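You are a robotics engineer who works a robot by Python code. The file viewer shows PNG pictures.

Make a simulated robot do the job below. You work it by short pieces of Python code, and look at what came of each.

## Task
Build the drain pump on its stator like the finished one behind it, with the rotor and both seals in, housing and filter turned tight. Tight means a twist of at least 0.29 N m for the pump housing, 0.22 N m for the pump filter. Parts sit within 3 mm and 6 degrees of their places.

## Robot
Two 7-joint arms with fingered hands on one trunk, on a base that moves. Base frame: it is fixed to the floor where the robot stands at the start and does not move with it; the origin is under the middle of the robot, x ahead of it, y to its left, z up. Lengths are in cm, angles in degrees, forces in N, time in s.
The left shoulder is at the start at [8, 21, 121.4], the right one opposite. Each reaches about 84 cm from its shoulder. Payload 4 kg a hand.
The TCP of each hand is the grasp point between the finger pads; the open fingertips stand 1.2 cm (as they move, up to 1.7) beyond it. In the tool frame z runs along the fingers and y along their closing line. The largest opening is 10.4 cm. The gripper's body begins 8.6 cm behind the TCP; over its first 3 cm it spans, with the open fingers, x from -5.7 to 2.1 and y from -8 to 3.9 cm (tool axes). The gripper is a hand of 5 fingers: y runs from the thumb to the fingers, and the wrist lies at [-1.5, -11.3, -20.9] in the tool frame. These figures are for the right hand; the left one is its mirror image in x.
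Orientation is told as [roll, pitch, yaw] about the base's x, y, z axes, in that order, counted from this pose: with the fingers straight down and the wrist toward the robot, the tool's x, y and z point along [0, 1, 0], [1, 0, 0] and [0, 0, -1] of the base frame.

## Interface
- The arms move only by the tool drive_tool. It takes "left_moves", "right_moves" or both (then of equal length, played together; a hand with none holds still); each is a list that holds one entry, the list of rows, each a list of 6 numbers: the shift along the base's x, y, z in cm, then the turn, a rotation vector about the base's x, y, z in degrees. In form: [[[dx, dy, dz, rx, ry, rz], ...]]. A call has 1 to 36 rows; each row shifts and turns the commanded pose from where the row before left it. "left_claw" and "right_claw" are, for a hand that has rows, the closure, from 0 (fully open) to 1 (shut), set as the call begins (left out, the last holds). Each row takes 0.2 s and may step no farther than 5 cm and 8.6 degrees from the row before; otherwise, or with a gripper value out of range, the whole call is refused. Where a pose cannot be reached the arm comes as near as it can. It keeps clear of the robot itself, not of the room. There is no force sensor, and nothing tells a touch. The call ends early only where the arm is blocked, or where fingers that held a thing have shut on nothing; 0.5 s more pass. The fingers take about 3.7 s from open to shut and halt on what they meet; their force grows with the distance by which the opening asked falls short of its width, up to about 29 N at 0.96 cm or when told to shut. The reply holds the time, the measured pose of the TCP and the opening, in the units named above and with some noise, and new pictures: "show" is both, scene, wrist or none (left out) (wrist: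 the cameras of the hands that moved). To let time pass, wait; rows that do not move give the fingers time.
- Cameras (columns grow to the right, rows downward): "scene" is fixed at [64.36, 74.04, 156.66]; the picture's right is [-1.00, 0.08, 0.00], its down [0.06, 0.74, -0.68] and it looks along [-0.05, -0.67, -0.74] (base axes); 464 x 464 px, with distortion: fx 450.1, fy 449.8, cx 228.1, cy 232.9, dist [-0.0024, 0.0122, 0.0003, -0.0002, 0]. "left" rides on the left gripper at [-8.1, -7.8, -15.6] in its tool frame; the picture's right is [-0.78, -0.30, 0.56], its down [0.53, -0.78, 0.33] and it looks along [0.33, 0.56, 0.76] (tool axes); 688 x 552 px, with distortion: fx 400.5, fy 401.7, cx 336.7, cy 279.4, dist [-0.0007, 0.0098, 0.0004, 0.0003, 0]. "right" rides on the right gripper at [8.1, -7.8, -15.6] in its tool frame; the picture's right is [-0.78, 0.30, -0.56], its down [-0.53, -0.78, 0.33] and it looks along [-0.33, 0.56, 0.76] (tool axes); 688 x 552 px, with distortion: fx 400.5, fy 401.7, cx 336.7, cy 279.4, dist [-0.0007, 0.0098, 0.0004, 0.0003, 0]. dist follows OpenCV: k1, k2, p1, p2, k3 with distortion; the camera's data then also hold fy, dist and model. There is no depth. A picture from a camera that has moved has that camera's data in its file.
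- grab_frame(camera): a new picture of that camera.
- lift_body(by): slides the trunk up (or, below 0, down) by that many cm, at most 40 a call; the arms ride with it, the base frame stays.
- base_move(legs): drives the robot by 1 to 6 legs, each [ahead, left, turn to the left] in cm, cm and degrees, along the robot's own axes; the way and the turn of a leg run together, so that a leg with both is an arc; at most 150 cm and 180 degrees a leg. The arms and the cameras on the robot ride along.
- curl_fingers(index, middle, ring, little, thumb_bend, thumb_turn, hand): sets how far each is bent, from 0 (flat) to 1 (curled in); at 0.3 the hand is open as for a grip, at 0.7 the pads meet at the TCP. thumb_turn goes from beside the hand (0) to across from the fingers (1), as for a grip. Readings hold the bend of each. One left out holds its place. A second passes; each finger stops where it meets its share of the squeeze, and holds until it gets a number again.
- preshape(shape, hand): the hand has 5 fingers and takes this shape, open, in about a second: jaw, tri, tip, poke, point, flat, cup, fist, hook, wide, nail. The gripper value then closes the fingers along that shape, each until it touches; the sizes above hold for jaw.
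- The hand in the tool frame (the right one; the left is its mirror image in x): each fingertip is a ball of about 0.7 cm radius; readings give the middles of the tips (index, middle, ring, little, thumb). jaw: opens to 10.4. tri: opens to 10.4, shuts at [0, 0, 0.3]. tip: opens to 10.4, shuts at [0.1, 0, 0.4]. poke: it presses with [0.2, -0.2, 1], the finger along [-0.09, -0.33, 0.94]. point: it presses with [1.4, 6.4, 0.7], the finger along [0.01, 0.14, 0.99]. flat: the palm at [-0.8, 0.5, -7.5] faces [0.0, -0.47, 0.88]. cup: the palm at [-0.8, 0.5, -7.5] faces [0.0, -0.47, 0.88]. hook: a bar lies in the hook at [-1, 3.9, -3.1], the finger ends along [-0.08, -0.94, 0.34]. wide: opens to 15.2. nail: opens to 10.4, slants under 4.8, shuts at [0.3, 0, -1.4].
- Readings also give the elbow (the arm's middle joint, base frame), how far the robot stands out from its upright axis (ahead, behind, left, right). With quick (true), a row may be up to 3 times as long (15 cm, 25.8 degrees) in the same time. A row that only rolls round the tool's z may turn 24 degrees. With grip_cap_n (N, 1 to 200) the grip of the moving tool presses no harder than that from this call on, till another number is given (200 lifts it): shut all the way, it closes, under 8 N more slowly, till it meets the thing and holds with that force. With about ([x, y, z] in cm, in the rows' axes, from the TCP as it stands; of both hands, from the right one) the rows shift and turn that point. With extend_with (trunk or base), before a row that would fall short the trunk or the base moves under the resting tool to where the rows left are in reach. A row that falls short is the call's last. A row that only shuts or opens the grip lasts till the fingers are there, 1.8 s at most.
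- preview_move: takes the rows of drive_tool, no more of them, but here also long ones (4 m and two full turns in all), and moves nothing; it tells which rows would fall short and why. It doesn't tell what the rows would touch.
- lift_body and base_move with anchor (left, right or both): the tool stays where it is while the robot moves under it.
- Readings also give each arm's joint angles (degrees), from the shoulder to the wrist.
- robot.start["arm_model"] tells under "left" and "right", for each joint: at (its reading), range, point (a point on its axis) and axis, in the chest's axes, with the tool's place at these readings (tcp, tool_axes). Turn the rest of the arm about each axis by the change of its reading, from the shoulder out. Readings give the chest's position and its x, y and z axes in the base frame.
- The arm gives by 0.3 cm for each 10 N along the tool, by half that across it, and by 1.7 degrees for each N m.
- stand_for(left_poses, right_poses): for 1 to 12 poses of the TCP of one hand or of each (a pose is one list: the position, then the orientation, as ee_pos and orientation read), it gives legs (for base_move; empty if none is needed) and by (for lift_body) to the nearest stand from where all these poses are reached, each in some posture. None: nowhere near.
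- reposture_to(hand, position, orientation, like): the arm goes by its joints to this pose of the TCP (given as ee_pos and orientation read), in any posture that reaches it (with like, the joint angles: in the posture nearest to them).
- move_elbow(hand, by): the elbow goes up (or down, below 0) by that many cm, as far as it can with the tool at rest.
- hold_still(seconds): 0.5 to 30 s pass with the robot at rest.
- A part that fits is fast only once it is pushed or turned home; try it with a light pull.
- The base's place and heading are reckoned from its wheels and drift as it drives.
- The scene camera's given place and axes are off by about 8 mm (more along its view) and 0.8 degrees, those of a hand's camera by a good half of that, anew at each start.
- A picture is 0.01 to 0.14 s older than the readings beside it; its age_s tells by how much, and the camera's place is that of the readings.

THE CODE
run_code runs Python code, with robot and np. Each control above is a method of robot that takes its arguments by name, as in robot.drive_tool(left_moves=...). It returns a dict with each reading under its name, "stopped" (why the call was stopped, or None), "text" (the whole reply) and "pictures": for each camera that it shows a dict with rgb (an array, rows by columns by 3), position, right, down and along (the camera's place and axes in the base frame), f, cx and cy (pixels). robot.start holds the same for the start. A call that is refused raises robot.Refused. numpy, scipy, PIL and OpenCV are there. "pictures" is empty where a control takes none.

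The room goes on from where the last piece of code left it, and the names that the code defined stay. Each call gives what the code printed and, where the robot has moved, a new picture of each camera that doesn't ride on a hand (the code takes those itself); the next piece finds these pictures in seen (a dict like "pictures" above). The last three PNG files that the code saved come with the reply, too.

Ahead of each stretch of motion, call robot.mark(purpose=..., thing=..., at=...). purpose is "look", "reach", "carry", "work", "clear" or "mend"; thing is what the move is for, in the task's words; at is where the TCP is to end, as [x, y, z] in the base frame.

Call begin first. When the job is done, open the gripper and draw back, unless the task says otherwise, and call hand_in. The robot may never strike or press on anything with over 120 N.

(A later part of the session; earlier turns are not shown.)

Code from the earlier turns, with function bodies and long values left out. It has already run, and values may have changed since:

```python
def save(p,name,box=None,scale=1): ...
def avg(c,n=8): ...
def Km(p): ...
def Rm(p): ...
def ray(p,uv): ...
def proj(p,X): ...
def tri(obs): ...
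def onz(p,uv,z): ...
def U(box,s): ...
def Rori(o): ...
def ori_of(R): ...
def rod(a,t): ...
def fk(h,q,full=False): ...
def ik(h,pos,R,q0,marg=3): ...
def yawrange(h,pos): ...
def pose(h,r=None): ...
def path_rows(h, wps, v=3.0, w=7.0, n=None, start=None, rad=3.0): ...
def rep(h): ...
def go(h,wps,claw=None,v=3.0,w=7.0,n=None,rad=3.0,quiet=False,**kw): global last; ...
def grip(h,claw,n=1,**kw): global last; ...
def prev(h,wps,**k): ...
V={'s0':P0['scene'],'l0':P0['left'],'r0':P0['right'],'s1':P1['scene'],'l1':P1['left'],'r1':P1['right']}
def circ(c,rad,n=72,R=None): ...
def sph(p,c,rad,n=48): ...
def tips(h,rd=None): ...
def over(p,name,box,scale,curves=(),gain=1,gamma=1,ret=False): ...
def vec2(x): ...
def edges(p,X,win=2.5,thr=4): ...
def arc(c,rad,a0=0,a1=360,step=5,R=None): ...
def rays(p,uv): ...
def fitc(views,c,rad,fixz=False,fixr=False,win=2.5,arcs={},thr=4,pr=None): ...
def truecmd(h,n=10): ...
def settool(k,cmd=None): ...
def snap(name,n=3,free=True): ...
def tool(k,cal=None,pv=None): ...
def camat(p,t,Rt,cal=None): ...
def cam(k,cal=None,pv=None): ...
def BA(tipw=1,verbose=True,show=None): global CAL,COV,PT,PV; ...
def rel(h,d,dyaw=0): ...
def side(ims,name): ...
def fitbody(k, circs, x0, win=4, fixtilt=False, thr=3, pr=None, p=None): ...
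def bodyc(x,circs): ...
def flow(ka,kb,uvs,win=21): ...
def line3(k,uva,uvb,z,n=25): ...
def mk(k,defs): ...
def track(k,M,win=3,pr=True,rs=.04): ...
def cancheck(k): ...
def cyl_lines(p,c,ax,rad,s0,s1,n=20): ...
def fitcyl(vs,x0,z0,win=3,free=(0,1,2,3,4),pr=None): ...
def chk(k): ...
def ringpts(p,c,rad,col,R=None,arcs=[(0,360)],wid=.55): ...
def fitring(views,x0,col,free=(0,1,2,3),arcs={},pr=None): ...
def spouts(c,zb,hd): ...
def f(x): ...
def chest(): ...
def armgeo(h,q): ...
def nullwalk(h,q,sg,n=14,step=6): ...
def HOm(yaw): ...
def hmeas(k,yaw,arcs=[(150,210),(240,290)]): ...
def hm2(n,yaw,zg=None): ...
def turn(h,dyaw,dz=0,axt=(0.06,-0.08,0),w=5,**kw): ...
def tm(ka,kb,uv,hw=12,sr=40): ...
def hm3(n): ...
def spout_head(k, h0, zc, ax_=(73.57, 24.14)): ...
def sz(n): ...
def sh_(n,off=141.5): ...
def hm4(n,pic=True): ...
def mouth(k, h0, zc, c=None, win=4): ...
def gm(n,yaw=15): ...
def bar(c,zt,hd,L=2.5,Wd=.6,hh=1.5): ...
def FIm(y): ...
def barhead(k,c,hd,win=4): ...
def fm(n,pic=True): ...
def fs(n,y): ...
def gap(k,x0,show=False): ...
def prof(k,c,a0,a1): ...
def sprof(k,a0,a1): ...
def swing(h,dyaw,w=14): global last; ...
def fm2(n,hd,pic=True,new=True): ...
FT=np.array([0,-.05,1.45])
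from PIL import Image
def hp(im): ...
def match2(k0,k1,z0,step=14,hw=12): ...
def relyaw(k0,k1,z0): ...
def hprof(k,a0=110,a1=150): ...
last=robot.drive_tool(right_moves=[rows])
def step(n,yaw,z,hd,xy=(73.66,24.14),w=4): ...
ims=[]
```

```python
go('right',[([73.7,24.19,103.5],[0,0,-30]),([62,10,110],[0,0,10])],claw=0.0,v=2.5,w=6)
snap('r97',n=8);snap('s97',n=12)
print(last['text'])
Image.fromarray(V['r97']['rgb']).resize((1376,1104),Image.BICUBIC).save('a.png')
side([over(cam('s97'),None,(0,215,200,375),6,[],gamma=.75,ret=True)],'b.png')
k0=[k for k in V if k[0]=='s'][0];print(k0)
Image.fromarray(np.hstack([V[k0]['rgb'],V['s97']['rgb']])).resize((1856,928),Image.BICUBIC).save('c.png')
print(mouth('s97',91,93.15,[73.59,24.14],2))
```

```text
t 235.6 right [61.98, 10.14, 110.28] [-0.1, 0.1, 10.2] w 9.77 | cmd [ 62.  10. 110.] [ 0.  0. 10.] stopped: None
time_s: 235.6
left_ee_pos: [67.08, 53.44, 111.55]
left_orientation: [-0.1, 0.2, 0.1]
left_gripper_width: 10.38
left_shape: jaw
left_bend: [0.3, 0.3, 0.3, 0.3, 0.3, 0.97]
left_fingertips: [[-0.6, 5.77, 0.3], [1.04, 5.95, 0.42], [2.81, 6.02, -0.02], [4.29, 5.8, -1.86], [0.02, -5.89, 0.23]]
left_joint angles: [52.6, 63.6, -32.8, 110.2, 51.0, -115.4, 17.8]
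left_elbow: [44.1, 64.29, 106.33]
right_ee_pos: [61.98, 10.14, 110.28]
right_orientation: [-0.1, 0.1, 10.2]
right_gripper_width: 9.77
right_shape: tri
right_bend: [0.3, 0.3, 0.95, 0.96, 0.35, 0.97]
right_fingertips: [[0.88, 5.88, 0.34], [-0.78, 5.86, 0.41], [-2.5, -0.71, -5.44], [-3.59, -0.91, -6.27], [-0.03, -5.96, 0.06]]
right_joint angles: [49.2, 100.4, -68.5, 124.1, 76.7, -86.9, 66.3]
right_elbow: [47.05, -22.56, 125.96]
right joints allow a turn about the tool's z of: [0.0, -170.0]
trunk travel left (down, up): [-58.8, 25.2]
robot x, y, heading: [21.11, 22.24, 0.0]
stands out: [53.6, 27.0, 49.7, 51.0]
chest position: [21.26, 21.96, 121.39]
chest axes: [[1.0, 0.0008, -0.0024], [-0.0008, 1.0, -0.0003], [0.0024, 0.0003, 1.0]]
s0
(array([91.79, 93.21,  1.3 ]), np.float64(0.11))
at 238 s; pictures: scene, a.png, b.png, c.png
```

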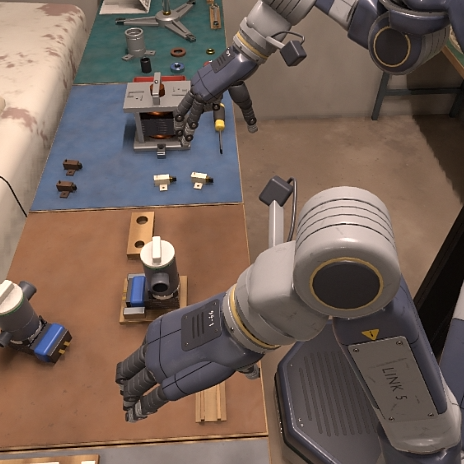

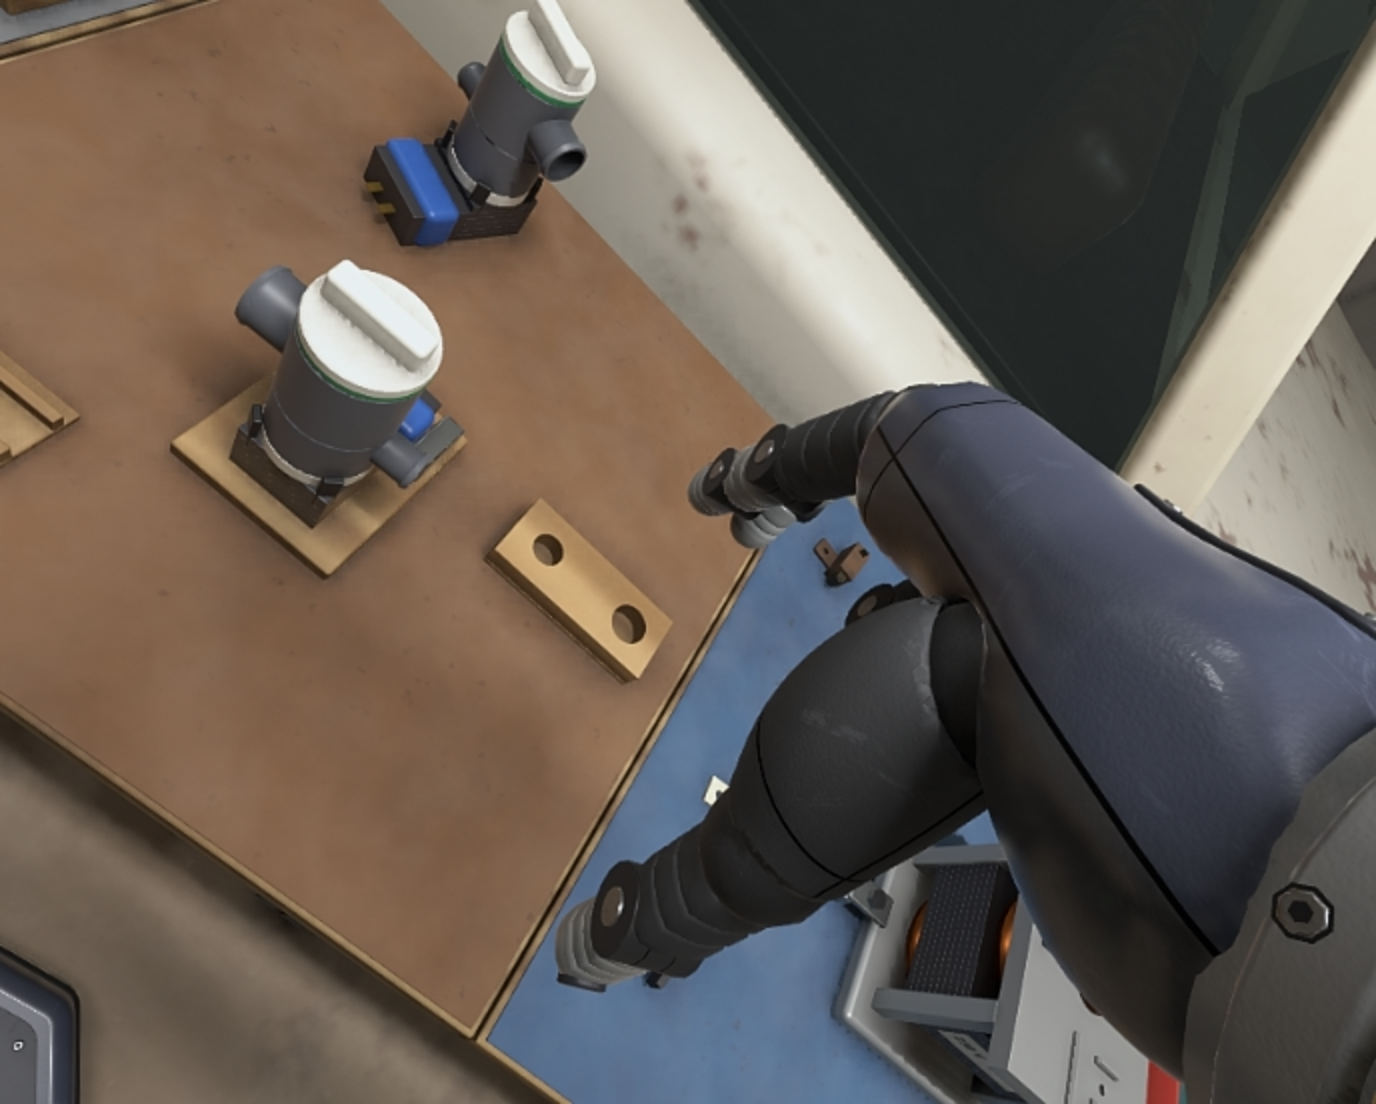

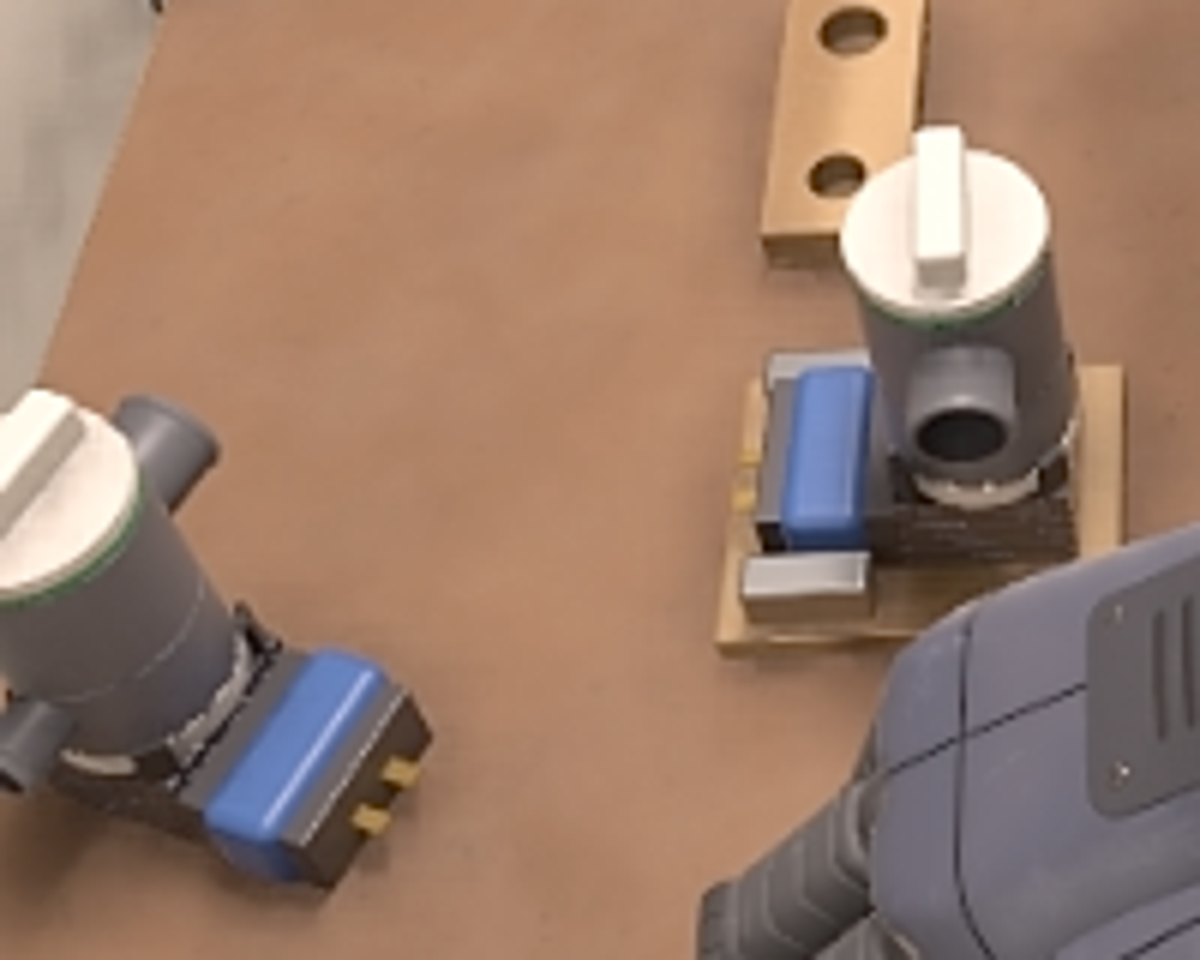

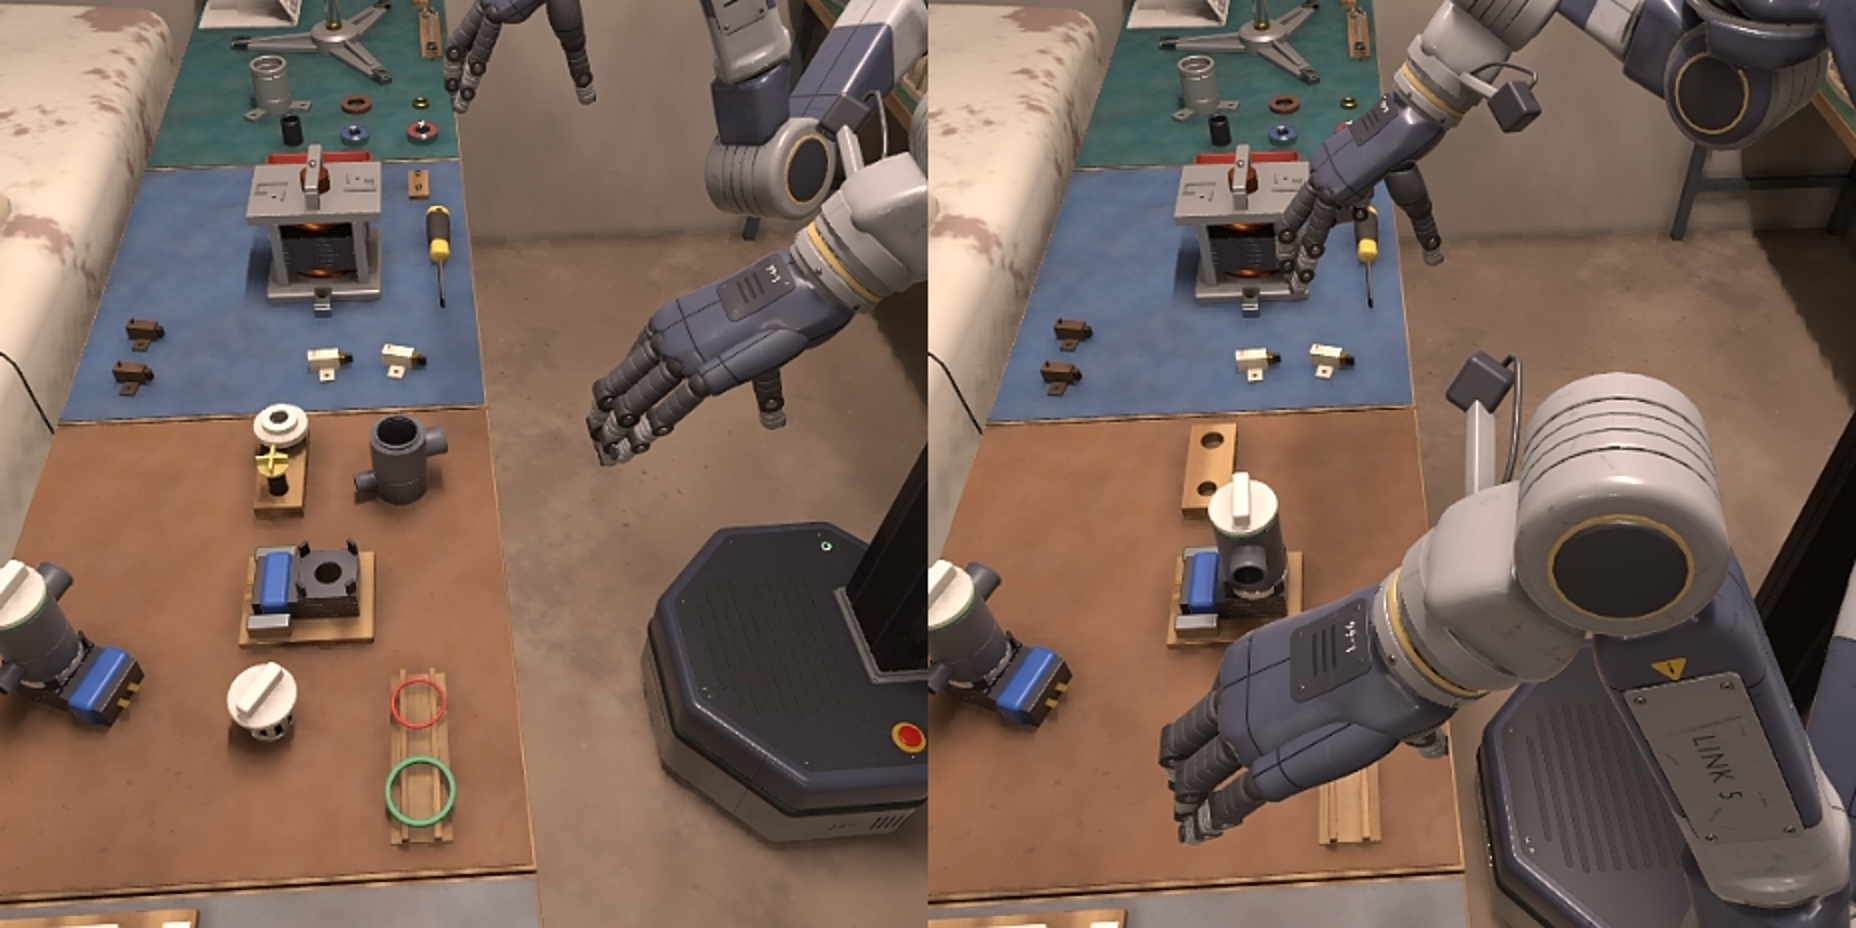

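Request:
hand_in()

```text
Handed in.
```

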